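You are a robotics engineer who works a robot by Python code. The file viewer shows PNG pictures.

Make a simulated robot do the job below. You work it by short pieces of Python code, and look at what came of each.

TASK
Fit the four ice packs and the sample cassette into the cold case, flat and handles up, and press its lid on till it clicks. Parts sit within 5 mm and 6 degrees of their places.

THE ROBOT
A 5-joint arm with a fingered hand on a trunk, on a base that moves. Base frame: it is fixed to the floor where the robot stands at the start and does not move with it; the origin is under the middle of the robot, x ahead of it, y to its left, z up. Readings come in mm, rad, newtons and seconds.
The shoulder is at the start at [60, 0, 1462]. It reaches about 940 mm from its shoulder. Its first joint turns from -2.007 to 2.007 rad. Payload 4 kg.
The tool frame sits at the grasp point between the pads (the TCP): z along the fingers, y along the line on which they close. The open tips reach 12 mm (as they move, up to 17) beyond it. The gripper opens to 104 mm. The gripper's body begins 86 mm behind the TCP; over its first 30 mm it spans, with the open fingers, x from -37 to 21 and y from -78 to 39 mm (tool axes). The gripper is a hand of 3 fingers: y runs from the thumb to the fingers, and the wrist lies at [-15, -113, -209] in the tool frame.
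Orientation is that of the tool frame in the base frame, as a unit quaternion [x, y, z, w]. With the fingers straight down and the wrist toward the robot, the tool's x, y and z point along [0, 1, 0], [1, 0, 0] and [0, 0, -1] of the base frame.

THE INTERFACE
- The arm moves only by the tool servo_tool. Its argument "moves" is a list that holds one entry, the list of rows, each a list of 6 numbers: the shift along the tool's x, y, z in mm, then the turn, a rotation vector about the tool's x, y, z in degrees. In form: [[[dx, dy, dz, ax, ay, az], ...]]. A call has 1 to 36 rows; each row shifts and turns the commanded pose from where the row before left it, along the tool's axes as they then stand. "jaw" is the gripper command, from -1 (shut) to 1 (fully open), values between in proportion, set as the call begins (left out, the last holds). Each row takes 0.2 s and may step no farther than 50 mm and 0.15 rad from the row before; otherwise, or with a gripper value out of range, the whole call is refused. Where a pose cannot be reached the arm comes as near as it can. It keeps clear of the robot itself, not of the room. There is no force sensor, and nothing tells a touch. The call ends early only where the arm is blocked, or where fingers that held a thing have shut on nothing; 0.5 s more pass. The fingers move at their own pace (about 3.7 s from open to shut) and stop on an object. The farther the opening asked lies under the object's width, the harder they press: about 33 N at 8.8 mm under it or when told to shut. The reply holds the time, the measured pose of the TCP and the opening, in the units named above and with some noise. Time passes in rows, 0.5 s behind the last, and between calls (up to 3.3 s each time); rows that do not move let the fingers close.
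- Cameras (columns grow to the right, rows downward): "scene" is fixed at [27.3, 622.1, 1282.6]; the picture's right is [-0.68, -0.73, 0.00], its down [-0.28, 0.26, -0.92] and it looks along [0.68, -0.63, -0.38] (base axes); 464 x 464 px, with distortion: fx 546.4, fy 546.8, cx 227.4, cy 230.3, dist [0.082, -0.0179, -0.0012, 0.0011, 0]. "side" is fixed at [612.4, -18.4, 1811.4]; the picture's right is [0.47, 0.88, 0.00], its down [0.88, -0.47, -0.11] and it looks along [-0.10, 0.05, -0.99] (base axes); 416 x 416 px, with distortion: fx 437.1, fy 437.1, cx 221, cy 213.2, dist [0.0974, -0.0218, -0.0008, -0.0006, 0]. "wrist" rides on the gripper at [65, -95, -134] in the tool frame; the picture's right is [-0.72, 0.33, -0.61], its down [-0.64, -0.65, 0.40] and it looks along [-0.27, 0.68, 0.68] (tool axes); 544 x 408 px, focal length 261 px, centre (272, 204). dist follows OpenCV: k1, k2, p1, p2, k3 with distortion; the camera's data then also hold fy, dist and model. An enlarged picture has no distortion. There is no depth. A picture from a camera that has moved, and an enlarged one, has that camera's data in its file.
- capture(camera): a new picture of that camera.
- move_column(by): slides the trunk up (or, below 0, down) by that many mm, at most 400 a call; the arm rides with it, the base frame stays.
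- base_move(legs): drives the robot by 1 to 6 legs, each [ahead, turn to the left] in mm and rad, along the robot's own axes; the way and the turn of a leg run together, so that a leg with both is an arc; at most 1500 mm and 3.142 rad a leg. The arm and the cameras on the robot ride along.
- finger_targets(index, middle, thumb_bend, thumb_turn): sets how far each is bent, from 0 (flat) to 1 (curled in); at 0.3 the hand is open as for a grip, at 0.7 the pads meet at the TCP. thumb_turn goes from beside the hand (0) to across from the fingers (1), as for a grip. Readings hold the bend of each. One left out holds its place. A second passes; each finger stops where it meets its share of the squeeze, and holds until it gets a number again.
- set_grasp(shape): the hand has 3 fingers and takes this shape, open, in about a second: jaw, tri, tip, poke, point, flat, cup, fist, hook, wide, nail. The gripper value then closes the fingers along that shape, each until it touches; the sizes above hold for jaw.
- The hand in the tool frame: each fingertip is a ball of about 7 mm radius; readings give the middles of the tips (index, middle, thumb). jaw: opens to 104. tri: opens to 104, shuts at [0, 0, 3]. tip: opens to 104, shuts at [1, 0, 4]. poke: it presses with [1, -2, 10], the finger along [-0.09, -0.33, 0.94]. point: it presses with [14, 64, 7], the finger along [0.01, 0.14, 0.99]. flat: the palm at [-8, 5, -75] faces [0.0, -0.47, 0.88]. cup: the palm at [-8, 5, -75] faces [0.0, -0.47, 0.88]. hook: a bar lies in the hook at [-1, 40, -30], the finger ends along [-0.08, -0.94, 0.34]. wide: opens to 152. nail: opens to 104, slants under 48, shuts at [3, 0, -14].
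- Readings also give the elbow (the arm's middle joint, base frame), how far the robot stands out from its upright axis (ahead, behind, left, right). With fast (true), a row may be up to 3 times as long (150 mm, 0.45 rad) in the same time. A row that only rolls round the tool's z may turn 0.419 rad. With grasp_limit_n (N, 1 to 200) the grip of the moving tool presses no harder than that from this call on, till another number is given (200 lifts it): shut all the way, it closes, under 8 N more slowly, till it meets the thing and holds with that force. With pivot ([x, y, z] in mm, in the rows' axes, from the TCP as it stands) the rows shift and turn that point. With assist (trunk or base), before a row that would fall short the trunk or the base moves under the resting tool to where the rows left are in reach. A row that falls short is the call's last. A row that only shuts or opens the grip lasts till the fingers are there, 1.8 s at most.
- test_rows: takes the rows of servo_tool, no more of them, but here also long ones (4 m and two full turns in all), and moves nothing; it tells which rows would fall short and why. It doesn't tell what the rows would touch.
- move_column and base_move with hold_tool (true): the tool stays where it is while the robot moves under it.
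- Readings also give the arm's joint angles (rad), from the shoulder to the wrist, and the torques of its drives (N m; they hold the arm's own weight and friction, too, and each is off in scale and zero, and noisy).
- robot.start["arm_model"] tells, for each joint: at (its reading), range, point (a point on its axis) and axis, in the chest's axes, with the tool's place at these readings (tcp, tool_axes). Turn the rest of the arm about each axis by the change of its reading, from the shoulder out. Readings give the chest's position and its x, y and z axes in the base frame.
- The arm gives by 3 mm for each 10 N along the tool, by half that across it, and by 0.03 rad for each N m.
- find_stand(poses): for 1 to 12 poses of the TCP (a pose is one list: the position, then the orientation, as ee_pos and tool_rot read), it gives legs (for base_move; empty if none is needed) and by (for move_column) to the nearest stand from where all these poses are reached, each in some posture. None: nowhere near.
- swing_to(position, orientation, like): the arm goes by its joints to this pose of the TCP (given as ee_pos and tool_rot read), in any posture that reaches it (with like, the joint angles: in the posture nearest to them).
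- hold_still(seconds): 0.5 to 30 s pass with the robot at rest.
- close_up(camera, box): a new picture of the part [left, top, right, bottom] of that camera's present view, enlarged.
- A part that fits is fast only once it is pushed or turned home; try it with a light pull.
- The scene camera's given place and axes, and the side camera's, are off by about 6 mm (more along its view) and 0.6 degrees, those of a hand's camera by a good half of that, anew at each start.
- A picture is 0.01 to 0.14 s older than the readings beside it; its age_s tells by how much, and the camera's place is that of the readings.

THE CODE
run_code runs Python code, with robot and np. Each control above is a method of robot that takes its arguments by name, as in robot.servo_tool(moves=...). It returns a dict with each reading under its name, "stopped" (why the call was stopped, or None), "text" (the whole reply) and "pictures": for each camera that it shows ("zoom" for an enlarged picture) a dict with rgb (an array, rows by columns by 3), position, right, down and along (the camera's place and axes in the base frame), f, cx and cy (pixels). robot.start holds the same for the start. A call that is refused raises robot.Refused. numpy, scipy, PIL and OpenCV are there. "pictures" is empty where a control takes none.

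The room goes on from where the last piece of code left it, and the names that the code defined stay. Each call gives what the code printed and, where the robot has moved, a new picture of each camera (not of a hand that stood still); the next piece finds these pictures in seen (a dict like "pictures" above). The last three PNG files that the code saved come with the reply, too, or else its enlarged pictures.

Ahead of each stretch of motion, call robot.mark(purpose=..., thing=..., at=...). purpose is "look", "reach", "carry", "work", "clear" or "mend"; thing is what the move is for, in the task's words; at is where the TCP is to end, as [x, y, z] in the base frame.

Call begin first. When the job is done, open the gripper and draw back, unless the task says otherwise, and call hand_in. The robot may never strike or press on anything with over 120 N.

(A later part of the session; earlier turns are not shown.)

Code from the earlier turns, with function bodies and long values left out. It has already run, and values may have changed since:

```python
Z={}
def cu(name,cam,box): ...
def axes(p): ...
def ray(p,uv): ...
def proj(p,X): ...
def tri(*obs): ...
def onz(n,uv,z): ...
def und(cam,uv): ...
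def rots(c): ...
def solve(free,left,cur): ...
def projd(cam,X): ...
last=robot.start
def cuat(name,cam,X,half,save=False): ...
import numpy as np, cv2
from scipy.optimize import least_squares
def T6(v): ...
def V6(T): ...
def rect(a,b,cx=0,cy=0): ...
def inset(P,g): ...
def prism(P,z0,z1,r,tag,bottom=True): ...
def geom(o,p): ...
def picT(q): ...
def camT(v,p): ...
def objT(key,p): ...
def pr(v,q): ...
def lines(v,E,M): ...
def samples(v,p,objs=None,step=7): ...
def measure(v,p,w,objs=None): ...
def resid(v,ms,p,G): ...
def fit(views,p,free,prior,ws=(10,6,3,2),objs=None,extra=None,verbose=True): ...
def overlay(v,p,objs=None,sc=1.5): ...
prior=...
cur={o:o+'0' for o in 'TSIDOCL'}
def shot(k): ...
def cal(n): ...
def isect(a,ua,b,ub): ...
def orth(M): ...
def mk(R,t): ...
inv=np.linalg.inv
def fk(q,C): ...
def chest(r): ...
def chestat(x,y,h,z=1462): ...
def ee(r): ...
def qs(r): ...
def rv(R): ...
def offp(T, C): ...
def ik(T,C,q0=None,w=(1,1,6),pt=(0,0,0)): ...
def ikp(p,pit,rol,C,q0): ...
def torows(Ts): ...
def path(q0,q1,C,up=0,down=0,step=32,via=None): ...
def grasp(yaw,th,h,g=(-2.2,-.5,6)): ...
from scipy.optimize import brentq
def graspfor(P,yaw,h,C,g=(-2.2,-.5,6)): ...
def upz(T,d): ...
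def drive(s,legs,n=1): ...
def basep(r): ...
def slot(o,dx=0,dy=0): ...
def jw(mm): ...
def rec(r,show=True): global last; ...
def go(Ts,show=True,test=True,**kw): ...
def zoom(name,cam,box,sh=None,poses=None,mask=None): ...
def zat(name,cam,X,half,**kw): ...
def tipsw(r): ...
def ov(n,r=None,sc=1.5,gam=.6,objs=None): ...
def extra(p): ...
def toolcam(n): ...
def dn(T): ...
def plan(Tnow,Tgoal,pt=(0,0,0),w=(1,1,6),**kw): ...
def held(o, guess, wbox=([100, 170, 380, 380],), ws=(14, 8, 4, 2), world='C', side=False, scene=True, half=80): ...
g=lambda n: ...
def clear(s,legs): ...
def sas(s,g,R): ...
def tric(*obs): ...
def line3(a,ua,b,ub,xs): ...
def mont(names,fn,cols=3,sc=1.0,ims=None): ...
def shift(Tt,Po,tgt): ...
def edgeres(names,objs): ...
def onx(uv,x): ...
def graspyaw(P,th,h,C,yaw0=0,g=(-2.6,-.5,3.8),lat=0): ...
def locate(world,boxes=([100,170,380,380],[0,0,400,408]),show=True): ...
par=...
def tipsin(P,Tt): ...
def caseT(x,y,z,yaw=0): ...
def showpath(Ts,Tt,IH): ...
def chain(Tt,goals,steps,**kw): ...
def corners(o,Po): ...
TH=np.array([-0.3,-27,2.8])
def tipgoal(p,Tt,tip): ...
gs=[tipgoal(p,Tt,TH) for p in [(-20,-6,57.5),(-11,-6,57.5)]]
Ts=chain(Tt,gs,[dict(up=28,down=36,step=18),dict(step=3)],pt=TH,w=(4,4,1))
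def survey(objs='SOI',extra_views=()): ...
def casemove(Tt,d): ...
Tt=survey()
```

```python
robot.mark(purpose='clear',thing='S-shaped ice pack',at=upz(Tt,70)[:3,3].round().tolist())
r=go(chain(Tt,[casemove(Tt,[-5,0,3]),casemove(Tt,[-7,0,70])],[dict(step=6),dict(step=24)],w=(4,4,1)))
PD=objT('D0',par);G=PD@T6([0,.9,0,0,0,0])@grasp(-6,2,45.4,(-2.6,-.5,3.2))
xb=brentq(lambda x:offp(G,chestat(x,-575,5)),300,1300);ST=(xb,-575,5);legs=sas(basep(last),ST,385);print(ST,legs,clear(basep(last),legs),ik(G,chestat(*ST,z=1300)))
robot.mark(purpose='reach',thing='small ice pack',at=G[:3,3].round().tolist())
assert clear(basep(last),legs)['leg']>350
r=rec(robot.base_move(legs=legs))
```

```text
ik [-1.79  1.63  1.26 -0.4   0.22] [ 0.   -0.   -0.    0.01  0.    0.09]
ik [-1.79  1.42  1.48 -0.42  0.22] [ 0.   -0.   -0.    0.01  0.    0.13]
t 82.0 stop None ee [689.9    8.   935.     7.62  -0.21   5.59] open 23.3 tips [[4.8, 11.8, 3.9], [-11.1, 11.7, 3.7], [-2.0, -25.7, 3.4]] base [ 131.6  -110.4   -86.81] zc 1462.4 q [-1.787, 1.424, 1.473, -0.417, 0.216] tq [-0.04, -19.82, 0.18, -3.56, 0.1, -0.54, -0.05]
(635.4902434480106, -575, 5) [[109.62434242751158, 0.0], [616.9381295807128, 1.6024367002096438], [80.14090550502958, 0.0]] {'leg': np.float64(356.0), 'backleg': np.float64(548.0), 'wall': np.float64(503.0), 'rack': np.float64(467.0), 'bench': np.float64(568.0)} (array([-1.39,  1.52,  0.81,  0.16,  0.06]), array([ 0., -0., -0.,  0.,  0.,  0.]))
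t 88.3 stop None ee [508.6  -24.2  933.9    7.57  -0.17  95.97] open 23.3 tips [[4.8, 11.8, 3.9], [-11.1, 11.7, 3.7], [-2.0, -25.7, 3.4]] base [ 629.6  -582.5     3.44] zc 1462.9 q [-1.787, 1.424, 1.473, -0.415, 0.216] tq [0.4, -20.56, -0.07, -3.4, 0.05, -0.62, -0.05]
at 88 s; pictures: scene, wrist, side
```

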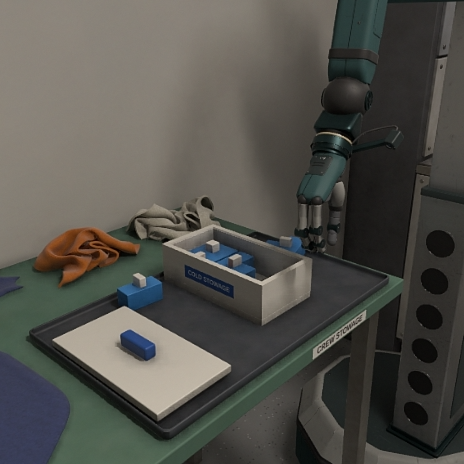

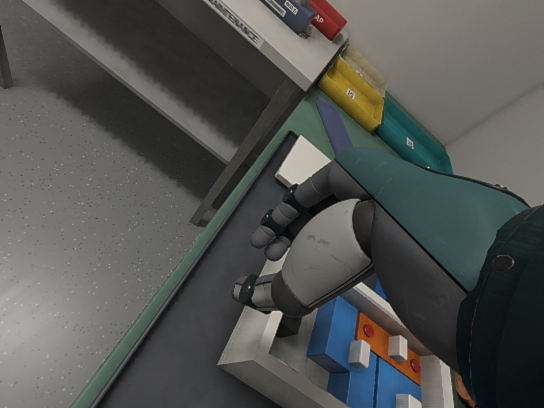

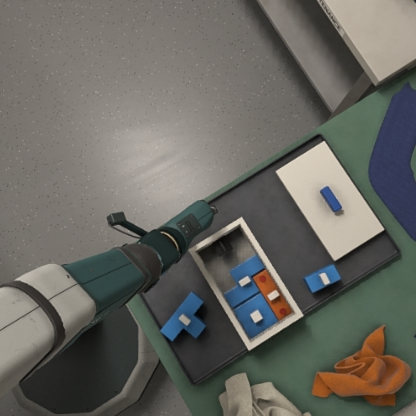

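```python
Tt=survey()
r=rec(robot.move_column(by=-155,hold_tool=True))
y,G=graspyaw(PD,2.0,45.4,chest(last),g=(-2.6,-.5,3.2),lat=0.5);print(y,dn(G))
print((inv(PD)@G@np.array([[6,12,3,1],[-11.2,14,3,1],[0.2,-13,2,1]]).T).T)
Ts=plan(ee(last),upz(G,22),down=75,step=32);print(np.array([t[:3,3] for t in Ts]).round(0).tolist());print(robot.test_rows(moves=[torows(Ts)])['text'])
```

```text
n/med [(208, 0.13), (275, 0.05), (239, 0.05), (248, 0.09)]
C1 [676.57  10.76   3.48] +- [0.04 0.03 0.02]
n/med [(79, 0.18), (71, 0.12)]
k40 [ 0.47  0.04  0.13  0.04  0.17 -0.06] +- [0.32 0.35 0.32 0.07 0.07 0.08]
tool [511.11 -23.15 934.26   7.4   -0.19  95.97]
n/med [(23, 0.04), (26, 0.09), (84, 0.16), (69, 0.14), (96, 0.24), (57, 0.14)]
Sin [ 675.25   11.05 -176.72] +- [0.06 0.1  0.13]
Oin [750.64  -1.96   3.71] +- [0.16 0.09 0.34]
Iin [729.48  50.48   3.63] +- [0.15 0.25 1.81]
S corners in case [[-1.9, 53.7, 12.2], [-36.2, 53.8, 12.2], [-36.4, -16.6, 12.2], [-0.6, -16.7, 12.2], [-0.7, -52.7, 12.2], [33.7, -52.8, 12.2], [33.9, 17.6, 12.2], [-2.0, 17.8, 12.2]]
O corners in case [[38.1, -52.5, 12.2], [108.5, -52.2, 12.2], [108.2, 18.2, 12.2], [37.8, 17.9, 12.2]]
I corners in case [[2.1, 19.1, 12.2], [108.4, 19.3, 12.2], [108.3, 53.8, 12.2], [2.0, 53.5, 12.2]]
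t 90.2 stop None ee [509.9  -24.2  935.7    7.57  -0.17  95.97] open 23.3 tips [[4.8, 11.8, 3.9], [-11.1, 11.7, 3.7], [-2.0, -25.7, 3.4]] base [ 630.   -582.4     3.45] zc 1462.9 q [-1.787, 1.422, 1.473, -0.414, 0.216] tq [0.15, -20.84, 0.01, -3.4, 0.1, -0.66, -0.03]
-6.37492249399099 [749.13 166.32 853.83   2.     0.    81.49]
[[ 13.38   7.65  45.9    1.  ]
 [ 13.46  -9.66  45.3    1.  ]
 [-12.12   4.63  46.7    1.  ]]
ik [-1.41  2.12  0.21 -0.25  0.02] [ -0.85 -11.42   8.95  22.86  -3.98   1.61]
[[509.0, -24.0, 936.0], [515.0, -19.0, 937.0], [526.0, -11.0, 938.0], [542.0, 1.0, 940.0], [564.0, 18.0, 941.0], [586.0, 34.0, 943.0], [608.0, 51.0, 944.0], [630.0, 67.0, 945.0], [652.0, 83.0, 945.0], [673.0, 100.0, 944.0], [695.0, 116.0, 942.0], [717.0, 133.0, 937.0], [737.0, 147.0, 926.0], [746.0, 155.0, 908.0], [748.0, 156.0, 894.0], [748.0, 156.0, 886.0]]
would fall short: row 13, 14, 15 (row 13: the arm would meet the robot's body; short by 18.0 mm and 0.017 rad; the last pose is in reach with the trunk moved by -100.0 mm; with assist the robot looks for a place from which the rows are in reach)
fingertips at the last pose, as now bent (base frame): [[744.0, 168.0, 885.0], [760.0, 166.0, 885.0], [746.0, 132.0, 871.0]]
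at 90 s; pictures: scene, wrist, side, m1.png
```

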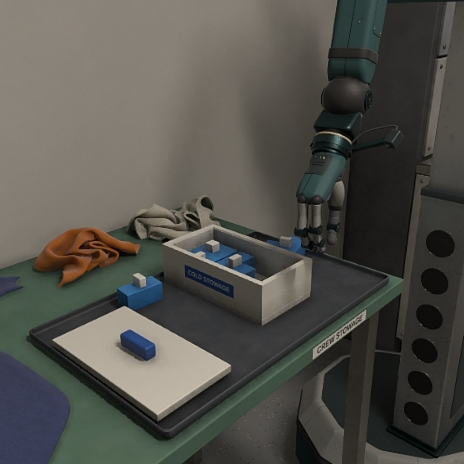

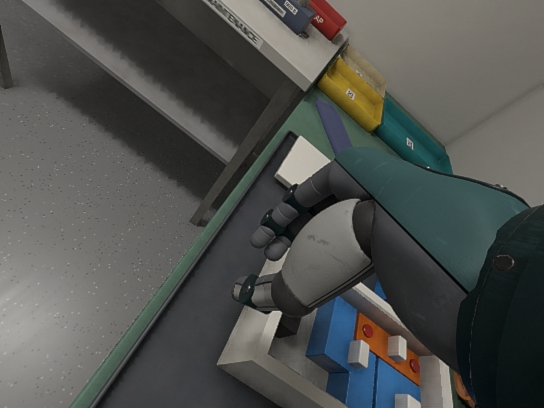

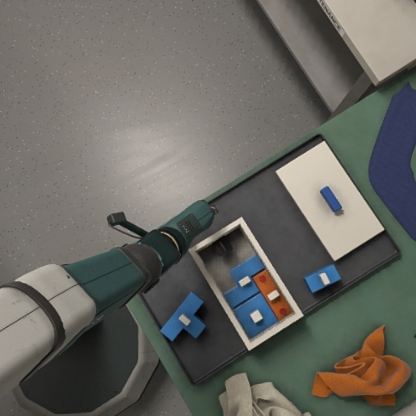

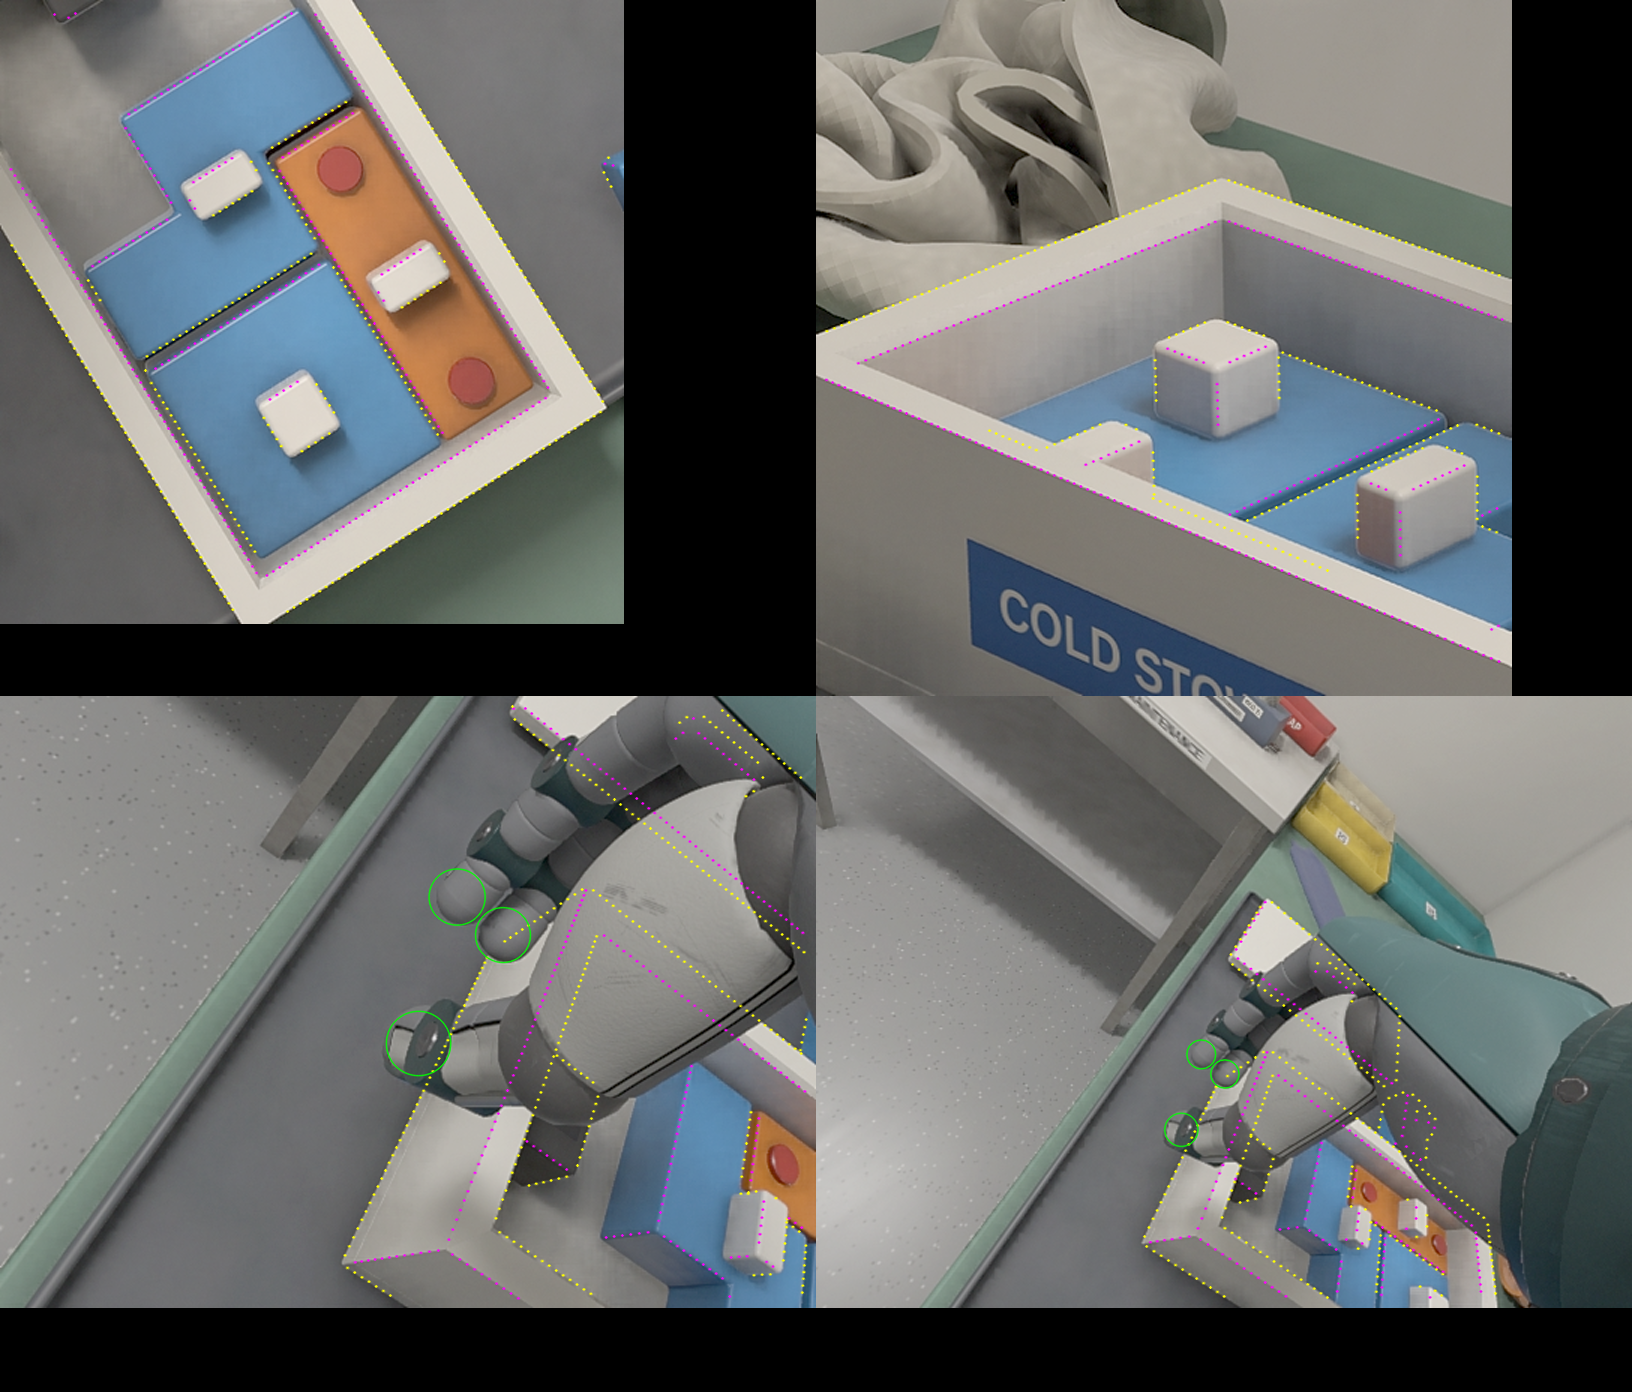

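```python
print(last['text'])
Z['w40']=dict(seen['wrist'],cam='wrist');print(onz(cal('w40'),(193,224),0))
```

```text
t: 90.2
ee_pos: [509.9, -24.2, 935.7]
tool_rot: [-0.052, 0.996, -0.002, -0.066]
opening: 23.3
shape: fingers
bend: [0.67, 0.66, 0.58, 1.0]
fingertips: [[4.8, 11.8, 3.9], [-11.1, 11.7, 3.7], [-2.0, -25.7, 3.4]]
joint angles: [-1.787, 1.422, 0.0, 1.473, 0.0, -0.414, 0.216]
joint torques: [0.15, -20.84, 0.01, -3.4, 0.1, -0.66, -0.03]
elbow: [594.0, -252.3, 1477.3]
out of reach, approached as far as the arm can: row 1
trunk travel left (down, up): [-975.0, 15.0]
robot x, y, heading: [630.8, -581.8, 0.062]
stands out: [286.0, 286.0, 618.0, 326.0]
chest position: [630.0, -582.4, 1462.9]
chest axes: [[0.9982, 0.0602, 0.0], [-0.0602, 0.9982, -0.0003], [0.0, 0.0003, 1.0]]
[390.19 519.7    0.  ]
at 90 s; pictures: none, as the robot has not moved
```

```python
MD=np.array([-11.1,14.3,3.8]);Tt,nm=locate('C',show=False)
def goal_free(p,tip,pit,rol):
    C=chest(last);q0=qs(last);F=fk(q0,C);tgt=np.array(p)+F[:3,3]-Tt[:3,3]
    g=lambda x:np.array([x[0],x[1],x[2],pit-x[1]-x[2],rol]);s=least_squares(lambda x:(fk(g(x),C)@np.r_[tip,1])[:3]-tgt,q0[:3]);return g(s.x)
qa=goal_free(caseT(-24,0,60)[:3,3],MD,2.49,.06);qb=goal_free(caseT(-13.5,0,60)[:3,3],MD,2.49,.06)
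Ts=path(qs(last),qa,chest(last),down=60,step=26)+path(qa,qb,chest(last),step=3.5)[1:];showpath(Ts,Tt,mk(np.eye(3),MD));showpath(Ts[-3:],Tt,mk(np.eye(3),[0,-16,3]))
robot.mark(purpose='mend',thing='S-shaped ice pack',at=Ts[-1][:3,3].round().tolist())
r=go(Ts,jaw=jw(16));print([l for l in r['text'].split('\n') if 'reach' in l])
par['Sin']=V6(caseT(0,0,12.2,180))[[0,1,5]]
Tt=survey('S');print(tipsin(objT('C1',par),Tt))
```

```text
n/med [(79, 0.17), (73, 0.17)]
k41 [ 0.38  0.63  0.04 -0.07  0.08  0.  ] +- [0.33 0.36 0.33 0.07 0.07 0.08]
tool [511.17 -22.67 935.03   7.29  -0.04  95.93]
[[-157.3, -8.6, 124.7], [-149.1, -8.0, 124.4], [-131.6, -6.9, 123.5], [-108.2, -5.4, 121.6], [-84.9, -3.9, 118.5], [-62.0, -2.4, 113.4], [-40.6, -1.1, 104.0], [-26.4, -0.2, 85.8], [-24.1, -0.0, 68.3], [-24.0, -0.0, 60.0], [-22.0, 0.0, 60.0], [-18.7, 0.0, 60.0], [-15.5, 0.0, 60.0], [-13.5, 0.0, 60.0]]
[[-168.2, -39.3, 126.8], [-165.1, -39.2, 126.8], [-163.2, -39.2, 126.8]]
t 93.1 stop None ee [651.3   -5.7  870.     1.95  -0.34  89.65] open 15.4 tips [[5.8, 15.0, 4.7], [-10.5, 15.0, 3.9], [0.0, -15.7, 2.4]] base [ 629.9  -582.4     3.46] zc 1462.9 q [-1.55, 1.602, 1.297, -0.408, 0.058] tq [0.94, -20.46, -0.11, -3.38, 0.11, -0.6, -0.06]
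[]
n/med [(181, 0.14), (255, 0.05), (204, 0.05), (213, 0.07)]
C1 [676.57  10.75   3.49] +- [0.04 0.03 0.02]
n/med [(184, 0.18), (223, 0.12)]
k42 [-0.    0.86  0.13  0.1   0.16  0.02] +- [0.25 0.16 0.15 0.05 0.06 0.04]
tool [652.46  -5.1  870.28   1.84  -0.33  89.51]
n/med [(4, 0.06), (2, 0.13), (15, 0.15), (24, 0.28), (28, 0.11), (26, 0.12)]
Sin [ 675.38   11.18 -176.78] +- [0.08 0.17 0.16]
S corners in case [[-1.7, 53.8, 12.2], [-36.0, 54.0, 12.2], [-36.3, -16.4, 12.2], [-0.5, -16.6, 12.2], [-0.7, -52.6, 12.2], [33.7, -52.7, 12.2], [34.1, 17.7, 12.2], [-1.8, 17.9, 12.2]]
[[-29.92   1.05  60.72]
 [-13.65  -0.08  61.  ]
 [-26.2  -30.    62.66]]
at 93 s; pictures: scene, wrist, side, m1.png
```

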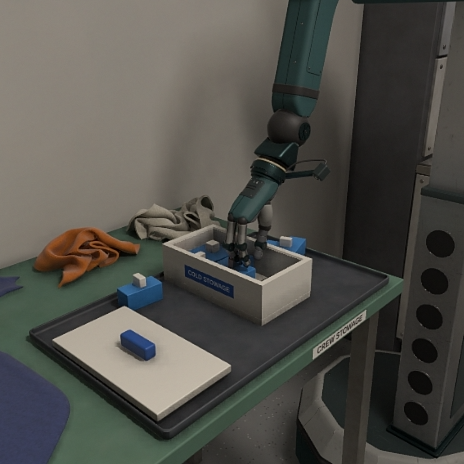

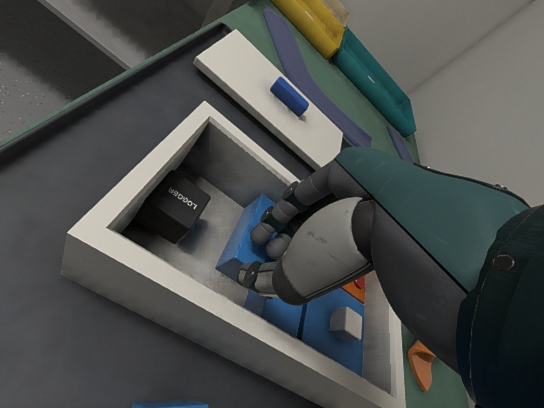

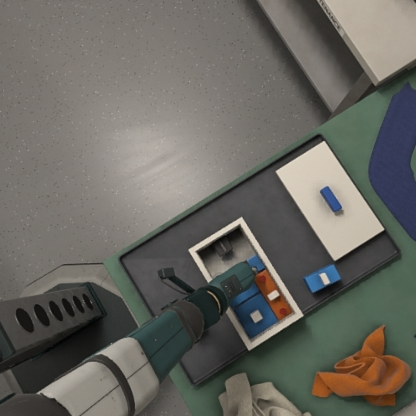

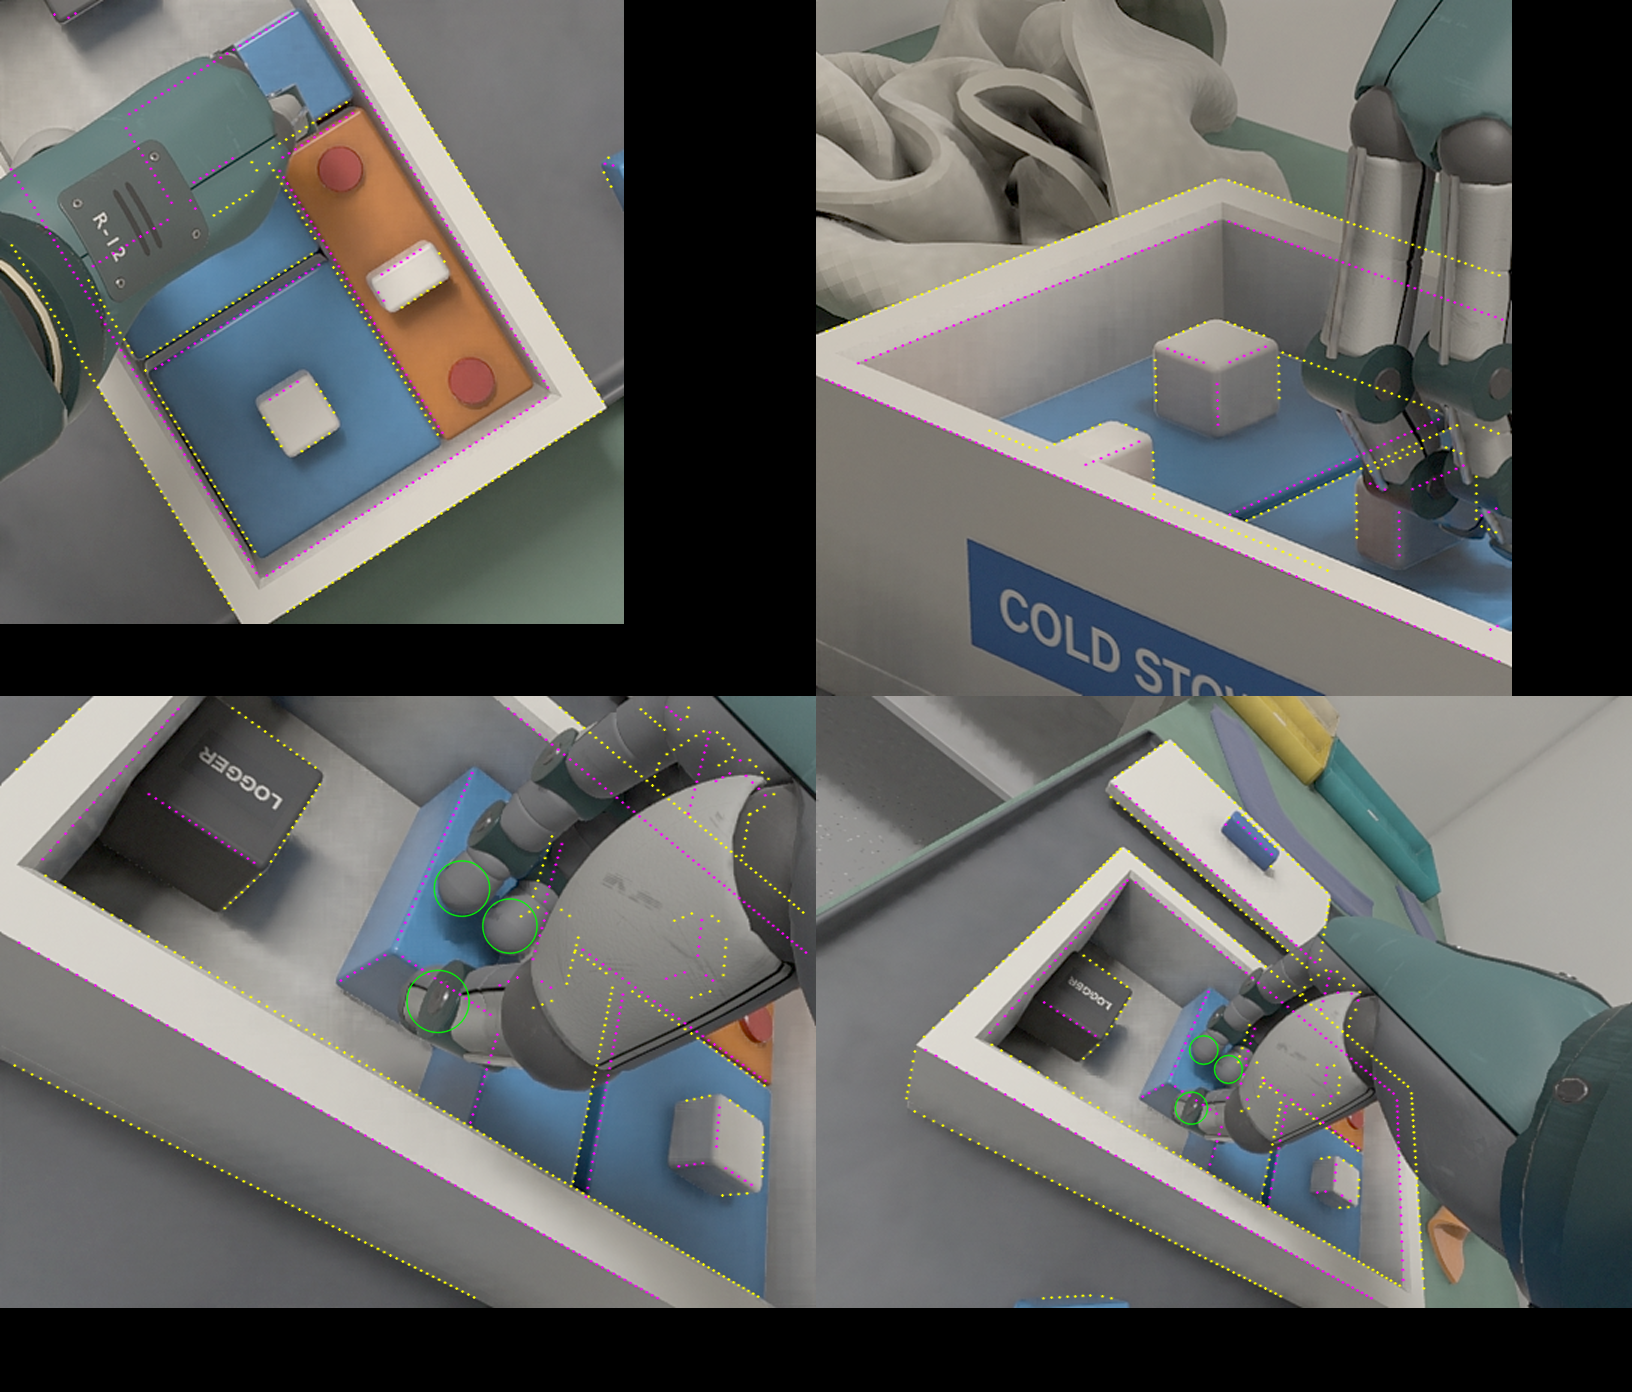

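```python
r=go(plan(Tt,casemove(Tt,[4.3,0,-.8]),pt=MD,w=(4,4,1),step=2.5))
par['Sin']=V6(caseT(1,0.4,12.2,180))[[0,1,5]]
Tt=survey('S');print(tipsin(objT('C1',par),Tt))
```

```text
ik [-1.54  1.6   1.29 -0.41  0.06] [-0.   -0.   -0.    0.   -0.03 -0.37]
t 94.2 stop None ee [654.8   -5.3  868.9    1.95  -0.22  89.19] open 15.9 tips [[5.8, 15.0, 4.7], [-10.5, 15.0, 3.9], [0.0, -15.7, 2.4]] base [ 629.9  -582.6     3.46] zc 1462.9 q [-1.543, 1.607, 1.292, -0.408, 0.059] tq [0.59, -20.31, 0.31, -2.96, -0.01, -0.69, -0.2]
n/med [(177, 0.15), (256, 0.06), (203, 0.06), (216, 0.07)]
C1 [676.58  10.76   3.49] +- [0.04 0.03 0.02]
n/med [(210, 0.18), (228, 0.08)]
k43 [ 0.03  0.99 -0.76  0.03  0.16 -0.04] +- [0.25 0.14 0.14 0.05 0.06 0.04]
tool [656.    -4.46 869.22   1.87  -0.4   89.12]
n/med [(9, 0.98), (6, 0.24), (17, 0.35), (13, 0.35), (28, 0.66), (24, 0.74)]
Sin [ 679.13   10.88 -174.64] +- [0.11 0.18 0.21]
S corners in case [[0.1, 53.2, 12.2], [-34.2, 52.1, 12.2], [-31.9, -18.3, 12.2], [3.9, -17.1, 12.2], [5.0, -53.0, 12.2], [39.4, -51.9, 12.2], [37.1, 18.5, 12.2], [1.2, 17.3, 12.2]]
[[-26.26   1.51  59.68]
 [ -9.99   0.26  59.95]
 [-22.74 -29.56  61.58]]
at 94 s; pictures: scene, wrist, side, m1.png
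```

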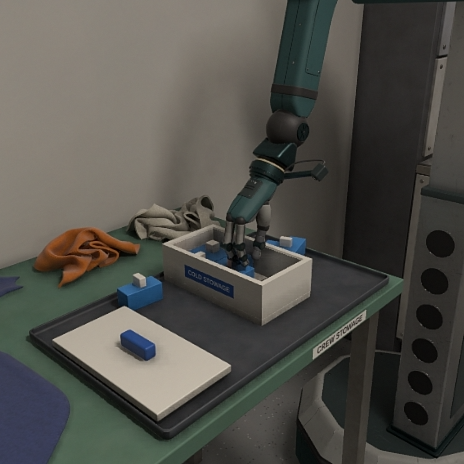

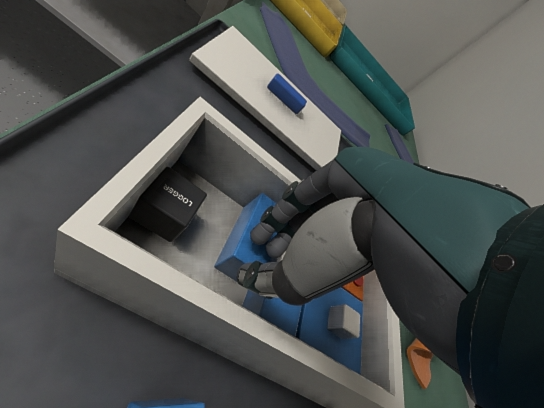

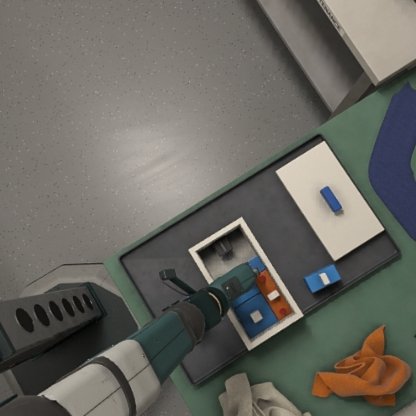

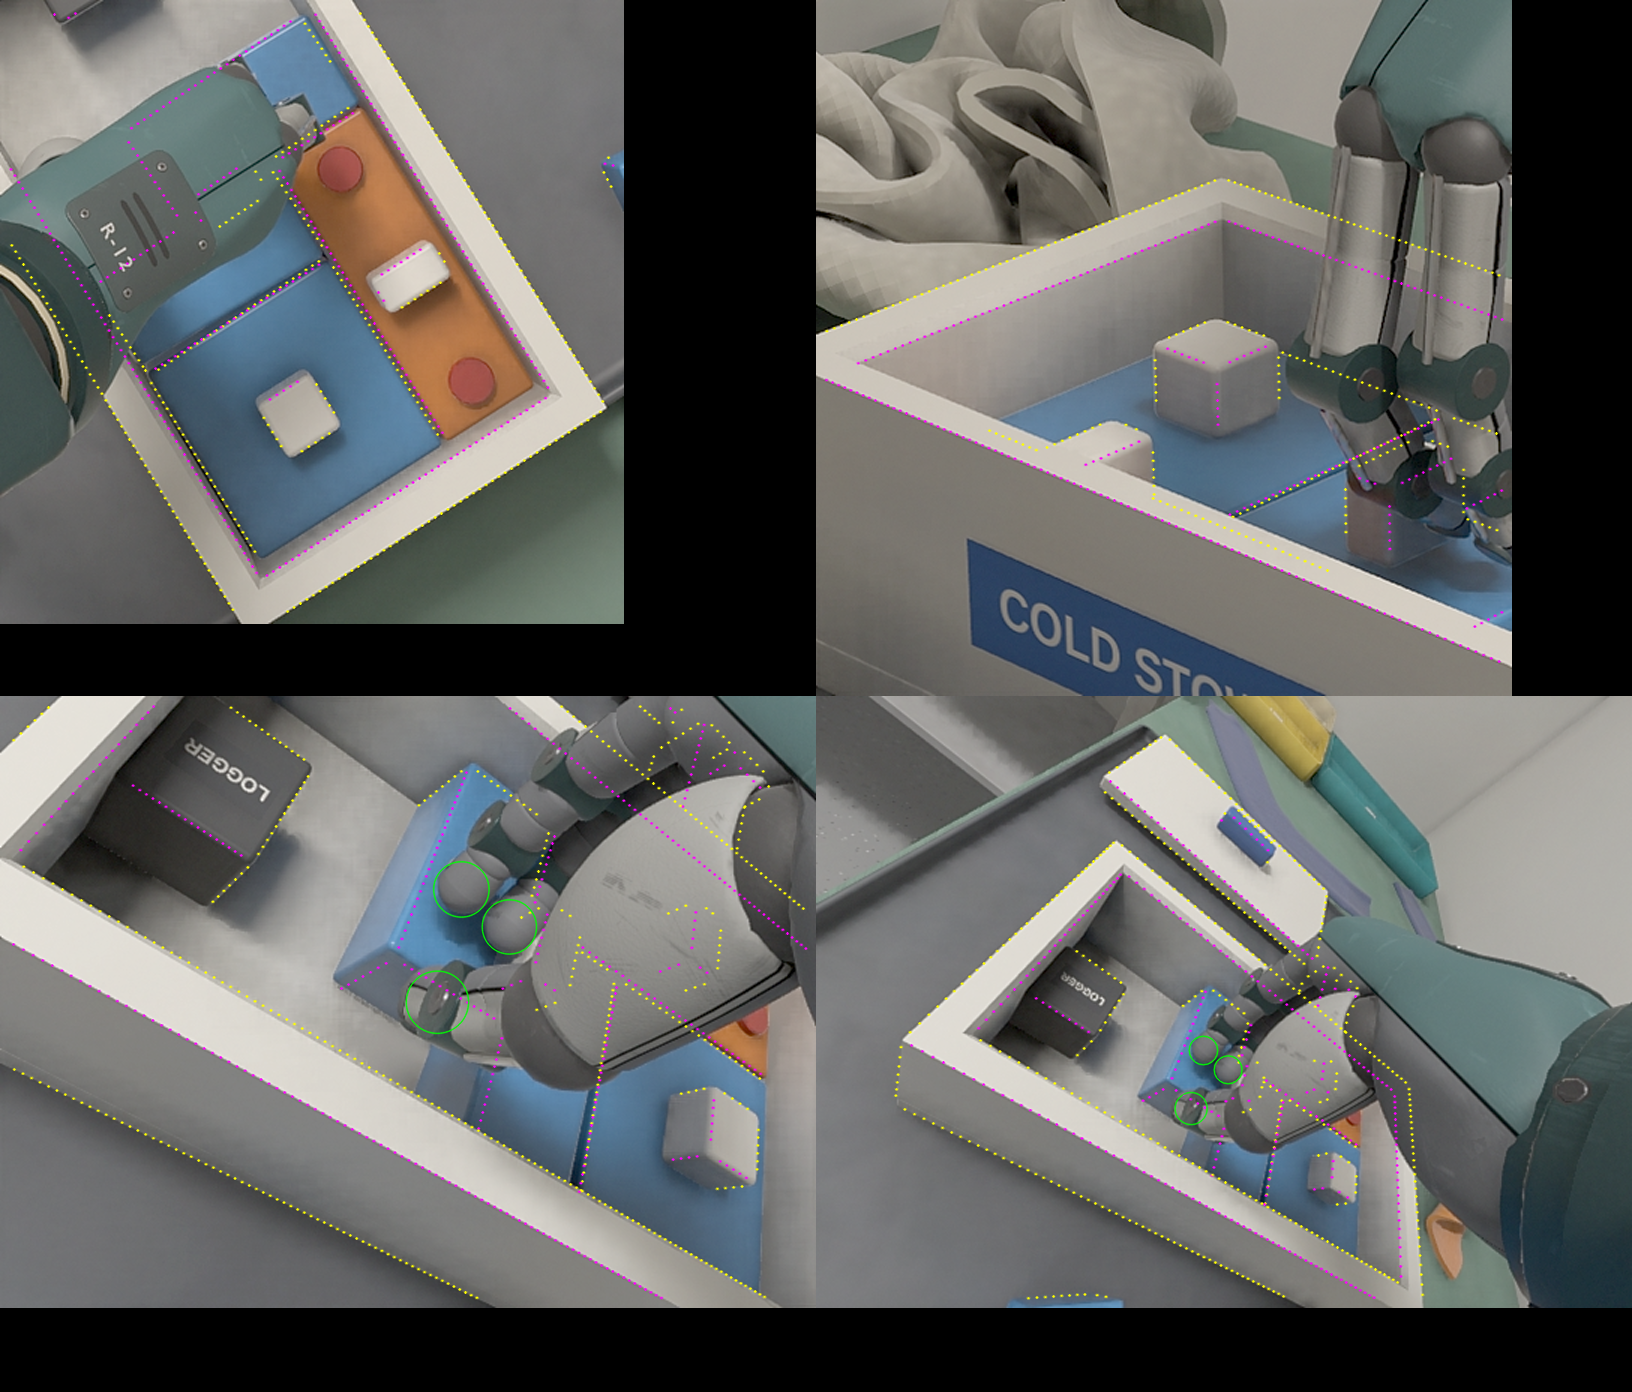

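```python
Tt,Po,names=held('S',caseT(1.2,0.4,12.2,178.8),wbox=([100,170,380,380],[190,180,330,345]),world='C',side=True,ws=(8,4,2));corners('S',Po);cur['S']='Sin'
```

```text
n/med [(206, 0.15), (104, 0.23), (158, 0.09)]
k44 [ 0.11  1.04 -0.79  0.05  0.13 -0.02] +- [0.24 0.15 0.13 0.04 0.07 0.04]
n/med [(4, 0.1), (4, 0.09), (31, 0.23), (32, 0.27)]
Sh44 [ 677.74   11.62  817.16   -0.73   -0.01 -177.45] +- [0.2  0.29 0.22 0.43 0.32 0.2 ]
tool [655.98  -4.47 869.23   1.91  -0.4   89.13] in hand [ 16.06 -23.24 -51.44  -0.22   1.88  93.42] in case [  1.21   0.8   12.03  -0.73  -0.01 179.06]
tips in part [[27.5, -0.9, 47.7], [11.2, 0.1, 47.9], [23.5, 30.1, 49.9]]
S corners in case [[1.3, 54.1, 12.7], [-33.0, 54.7, 12.7], [-34.1, -15.7, 11.8], [1.7, -16.3, 11.8], [1.1, -52.3, 11.4], [35.5, -52.8, 11.3], [36.6, 17.6, 12.2], [0.8, 18.2, 12.2]]
at 94 s; pictures: m1.png
```

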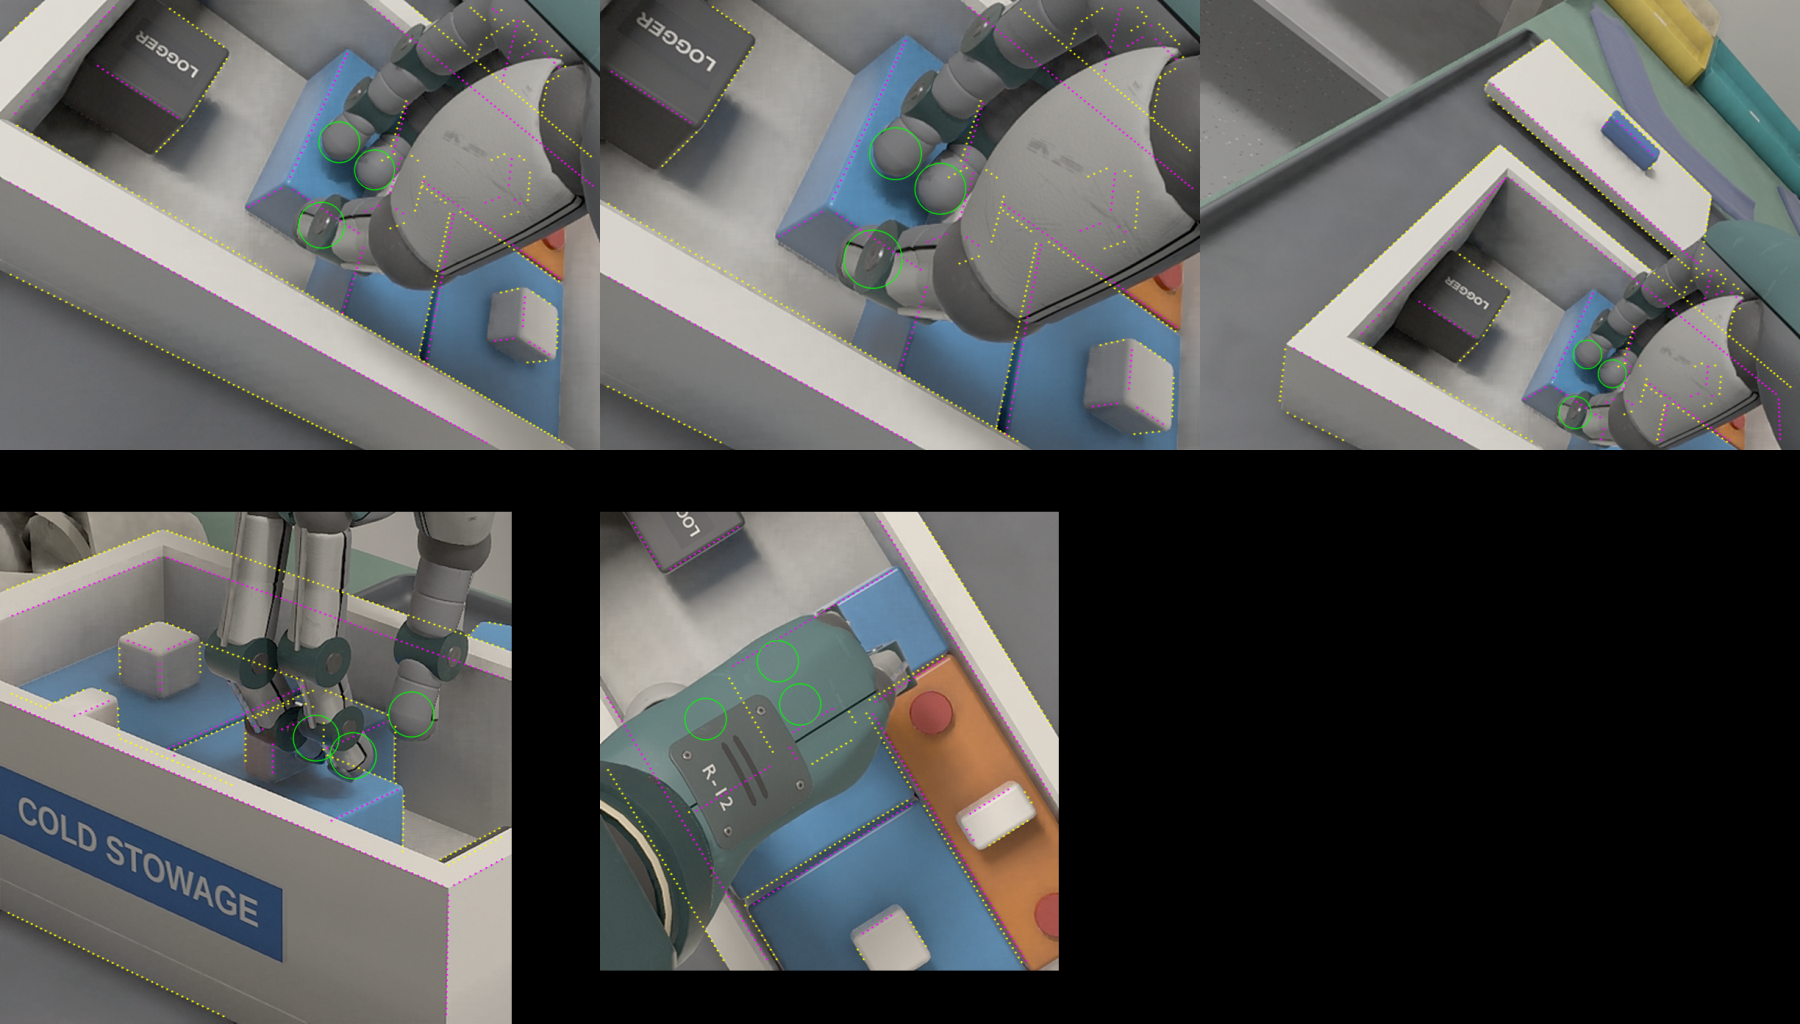

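```python
par['Sin']=V6(Po)[[0,1,5]]
robot.mark(purpose='reach',thing='small ice pack',at=G[:3,3].round().tolist())
y,G=graspyaw(PD,2.0,45.6,chest(last),g=(-2.6,-.5,3.4),lat=0.5)
Ts=chain(Tt,[casemove(Tt,[-4,0,4]),upz(G,24+145)],[dict(step=8),dict(step=34,up=70)],w=(4,4,1));showpath(Ts,Tt,np.eye(4))
print(robot.test_rows(moves=[torows(Ts)])['text'])
r=go(Ts[:5]);
r=go(plan(ee(last),upz(G,24+145),step=34),jaw=jw(24));print([l for l in r['text'].split('\n') if 'reach' in l])
assert np.linalg.norm(ee(last)[:2,3]-G[:2,3])<5
r=rec(robot.move_column(by=float(G[2,3]+24-ee(last)[2,3])))
Tt,nm=locate('CDL');print(tipsin(PD,Tt))
```

```text
ik [-1.55  1.59  1.31 -0.41  0.06] [ 0.    0.    0.   -0.    0.03  0.35]
ik [-1.41  1.54  0.75  0.21  0.06] [-0.    0.   -0.   -0.   -0.01 -0.08]
[[-21.5, -13.9, 64.1], [-25.5, -13.9, 68.1], [-25.4, -13.9, 77.5], [-24.1, -11.7, 96.5], [-16.2, 0.3, 121.3], [-3.9, 19.1, 140.7], [9.8, 40.2, 156.7], [24.0, 62.1, 170.8], [38.6, 84.4, 183.8], [53.4, 107.1, 196.1], [67.7, 129.1, 207.3], [77.2, 143.7, 214.6], [81.9, 150.9, 218.1]]
every row is in reach
fingertips at the last pose, as now bent (base frame): [[744.0, 181.0, 1019.0], [761.0, 179.0, 1018.0], [745.0, 149.0, 1020.0]]
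t 95.5 stop None ee [659.2    9.4  925.2    2.07  -0.44  88.73] open 15.8 tips [[5.8, 15.0, 4.7], [-10.5, 15.0, 3.9], [0.0, -15.7, 2.4]] base [ 630.1  -582.4     3.45] zc 1462.9 q [-1.536, 1.452, 1.417, -0.384, 0.059] tq [0.48, -21.01, -0.09, -4.12, 0.09, -0.65, -0.07]
ik [-1.41  1.53  0.75  0.21  0.06] [ 0.   -0.    0.    0.01  0.08  0.  ]
t 97.4 stop None ee [ 748.5   165.2  1022.2     1.93    0.37   81.52] open 22.7 tips [[5.8, 19.7, 4.1], [-11.0, 19.5, 3.6], [0.2, -20.5, 3.7]] base [ 630.1  -582.4     3.46] zc 1462.9 q [-1.41, 1.541, 0.742, 0.218, 0.059] tq [-0.13, -24.32, 0.32, -6.6, 0.14, -0.6, -0.16]
[]
t 99.7 stop None ee [748.7  163.9  879.     1.93   0.26  81.51] open 22.7 tips [[5.8, 19.7, 4.1], [-11.0, 19.5, 3.6], [0.2, -20.5, 3.7]] base [ 630.7  -583.6     3.46] zc 1320.5 q [-1.41, 1.543, 0.742, 0.213, 0.059] tq [0.5, -23.96, 0.43, -6.75, 0.15, -0.6, 0.0]
n/med [(117, 0.08), (174, 0.07)]
k45 [ 0.03 -0.24  0.02 -0.07 -0.03 -0.04] +- [0.32 0.3  0.18 0.06 0.08 0.05]
tool [749.93 165.39 879.4    1.9    0.13  81.54]
[[ 20.1    5.81  70.31]
 [ 18.05 -10.87  70.25]
 [-20.48   4.67  70.62]]
at 100 s; pictures: scene, wrist, side, m1.png
```

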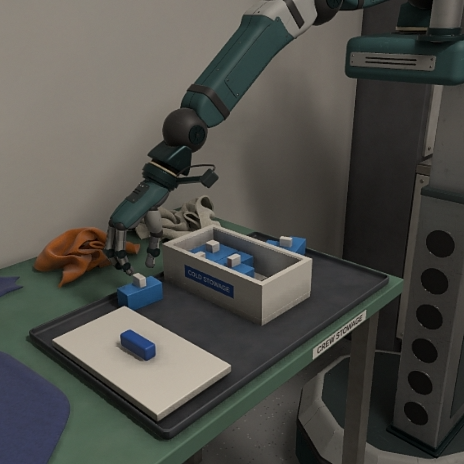

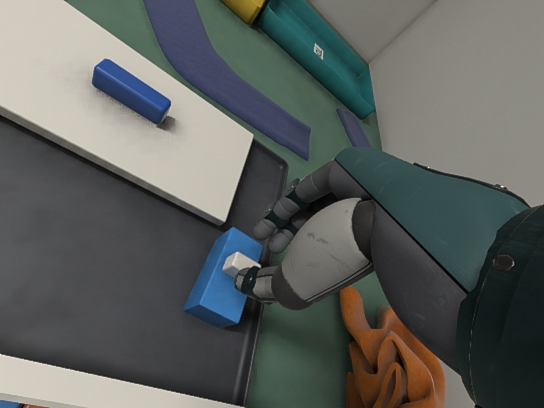

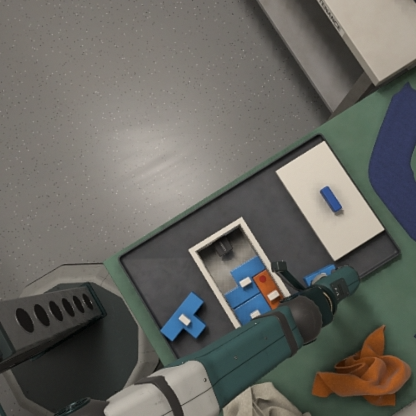

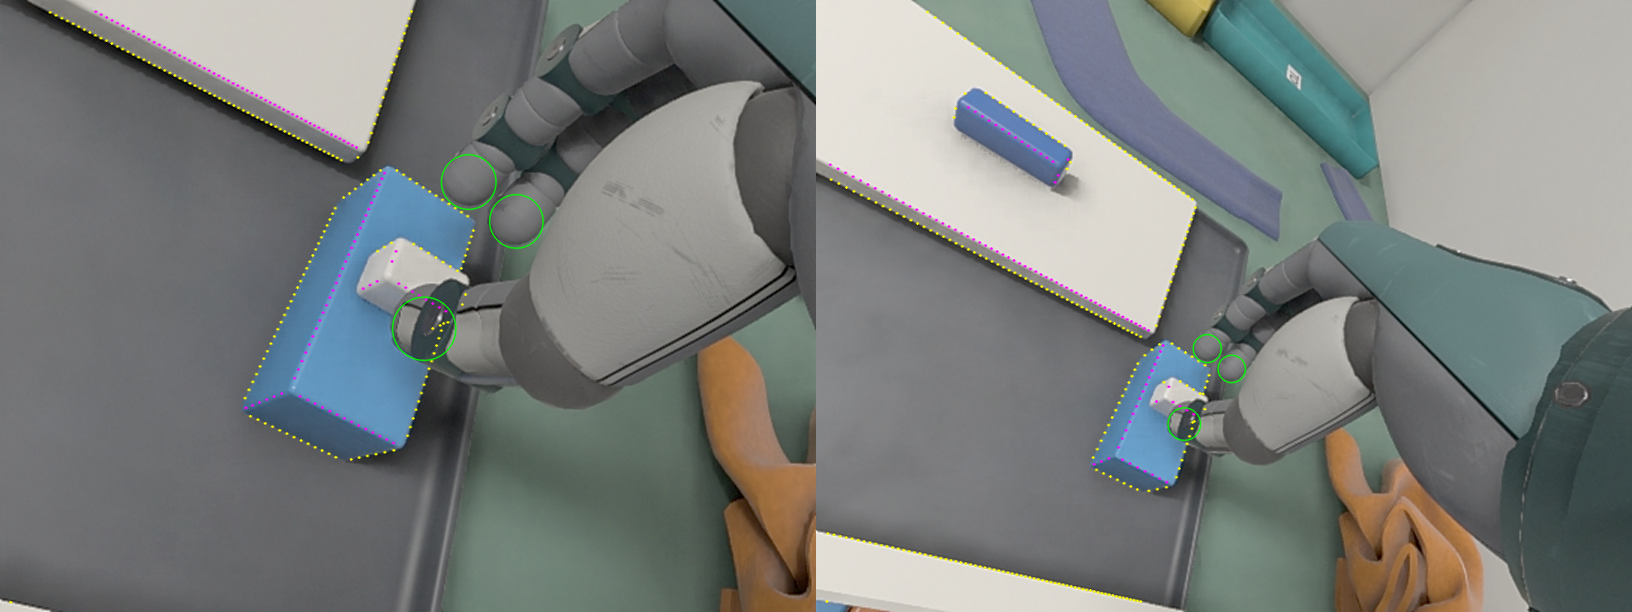

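```python
y,G=graspyaw(PD,2.0,45.8,chest(last),g=(-2.6,-.5,3.4),lat=0.5)
r=go(plan(Tt,G,step=11))
Tt,nm=locate('CDL',show=False);tp=tipsin(PD,Tt);print(tp)
if -10.9<tp[1,1]<-8.8 and abs(tp[:2,2].mean()-45.5)<1.3:
    r=rec(robot.servo_tool(moves=[[[0]*6]],jaw=-1,grasp_limit_n=14));print(r['bend'])
    Tt,Po,names=held('D',PD,wbox=([100,170,380,380],[0,0,400,408]),world='CL',side=True)
```

```text
ik [-1.41  1.64  0.63  0.23  0.06] [-0.    0.    0.   -0.01 -0.05 -0.  ]
t 100.8 stop None ee [747.3  166.7  854.2    2.17   0.16  81.63] open 22.7 tips [[5.8, 19.7, 4.1], [-11.0, 19.5, 3.6], [0.2, -20.5, 3.7]] base [ 630.7  -583.5     3.46] zc 1320.5 q [-1.412, 1.639, 0.62, 0.241, 0.059] tq [0.08, -24.53, 0.38, -6.7, 0.05, -0.67, 0.04]
n/med [(98, 0.09), (214, 0.11)]
k46 [ 0.76  0.3  -0.09  0.01  0.13 -0.08] +- [0.29 0.23 0.15 0.05 0.08 0.05]
tool [748.77 166.74 855.23   1.85   0.07  81.49]
[[ 21.41   7.    46.15]
 [ 19.35  -9.68  46.11]
 [-19.16   5.89  46.42]]
t 102.0 stop None ee [746.7  166.7  854.2    2.17   0.16  81.63] open 8.6 tips [[6.2, 10.0, 3.7], [-10.8, 12.4, 4.5], [0.0, -11.6, 2.8]] base [ 630.7  -583.3     3.46] zc 1320.5 q [-1.412, 1.637, 0.623, 0.237, 0.061] tq [0.26, -23.82, 0.19, -6.59, 0.15, -0.75, -0.08]
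[0.68, 0.67, 0.67, 1.0]
n/med [(47, 0.03), (189, 0.07), (136, 0.09)]
k47 [ 0.06  0.09  0.3  -0.03  0.01 -0.05] +- [0.3  0.23 0.15 0.05 0.07 0.05]
n/med [(50, 0.18), (26, 0.1), (23, 0.1), (66, 0.46), (34, 0.1)]
Dh47 [751.3  165.51 805.55   1.15   0.07  84.96] +- [0.08 0.1  0.11 0.27 0.22 0.18]
tool [747.98 166.44 855.03   1.89   0.23  81.55] in hand [ -0.24  -5.06 -49.33  -0.75  -0.04   3.41] in case [ 84.   149.92   0.42   1.15   0.07  81.47]
tips in part [[10.9, 10.0, 45.8], [12.3, -7.1, 44.7], [-11.0, 5.1, 46.6]]
at 102 s; pictures: scene, wrist, side, m1.png
```

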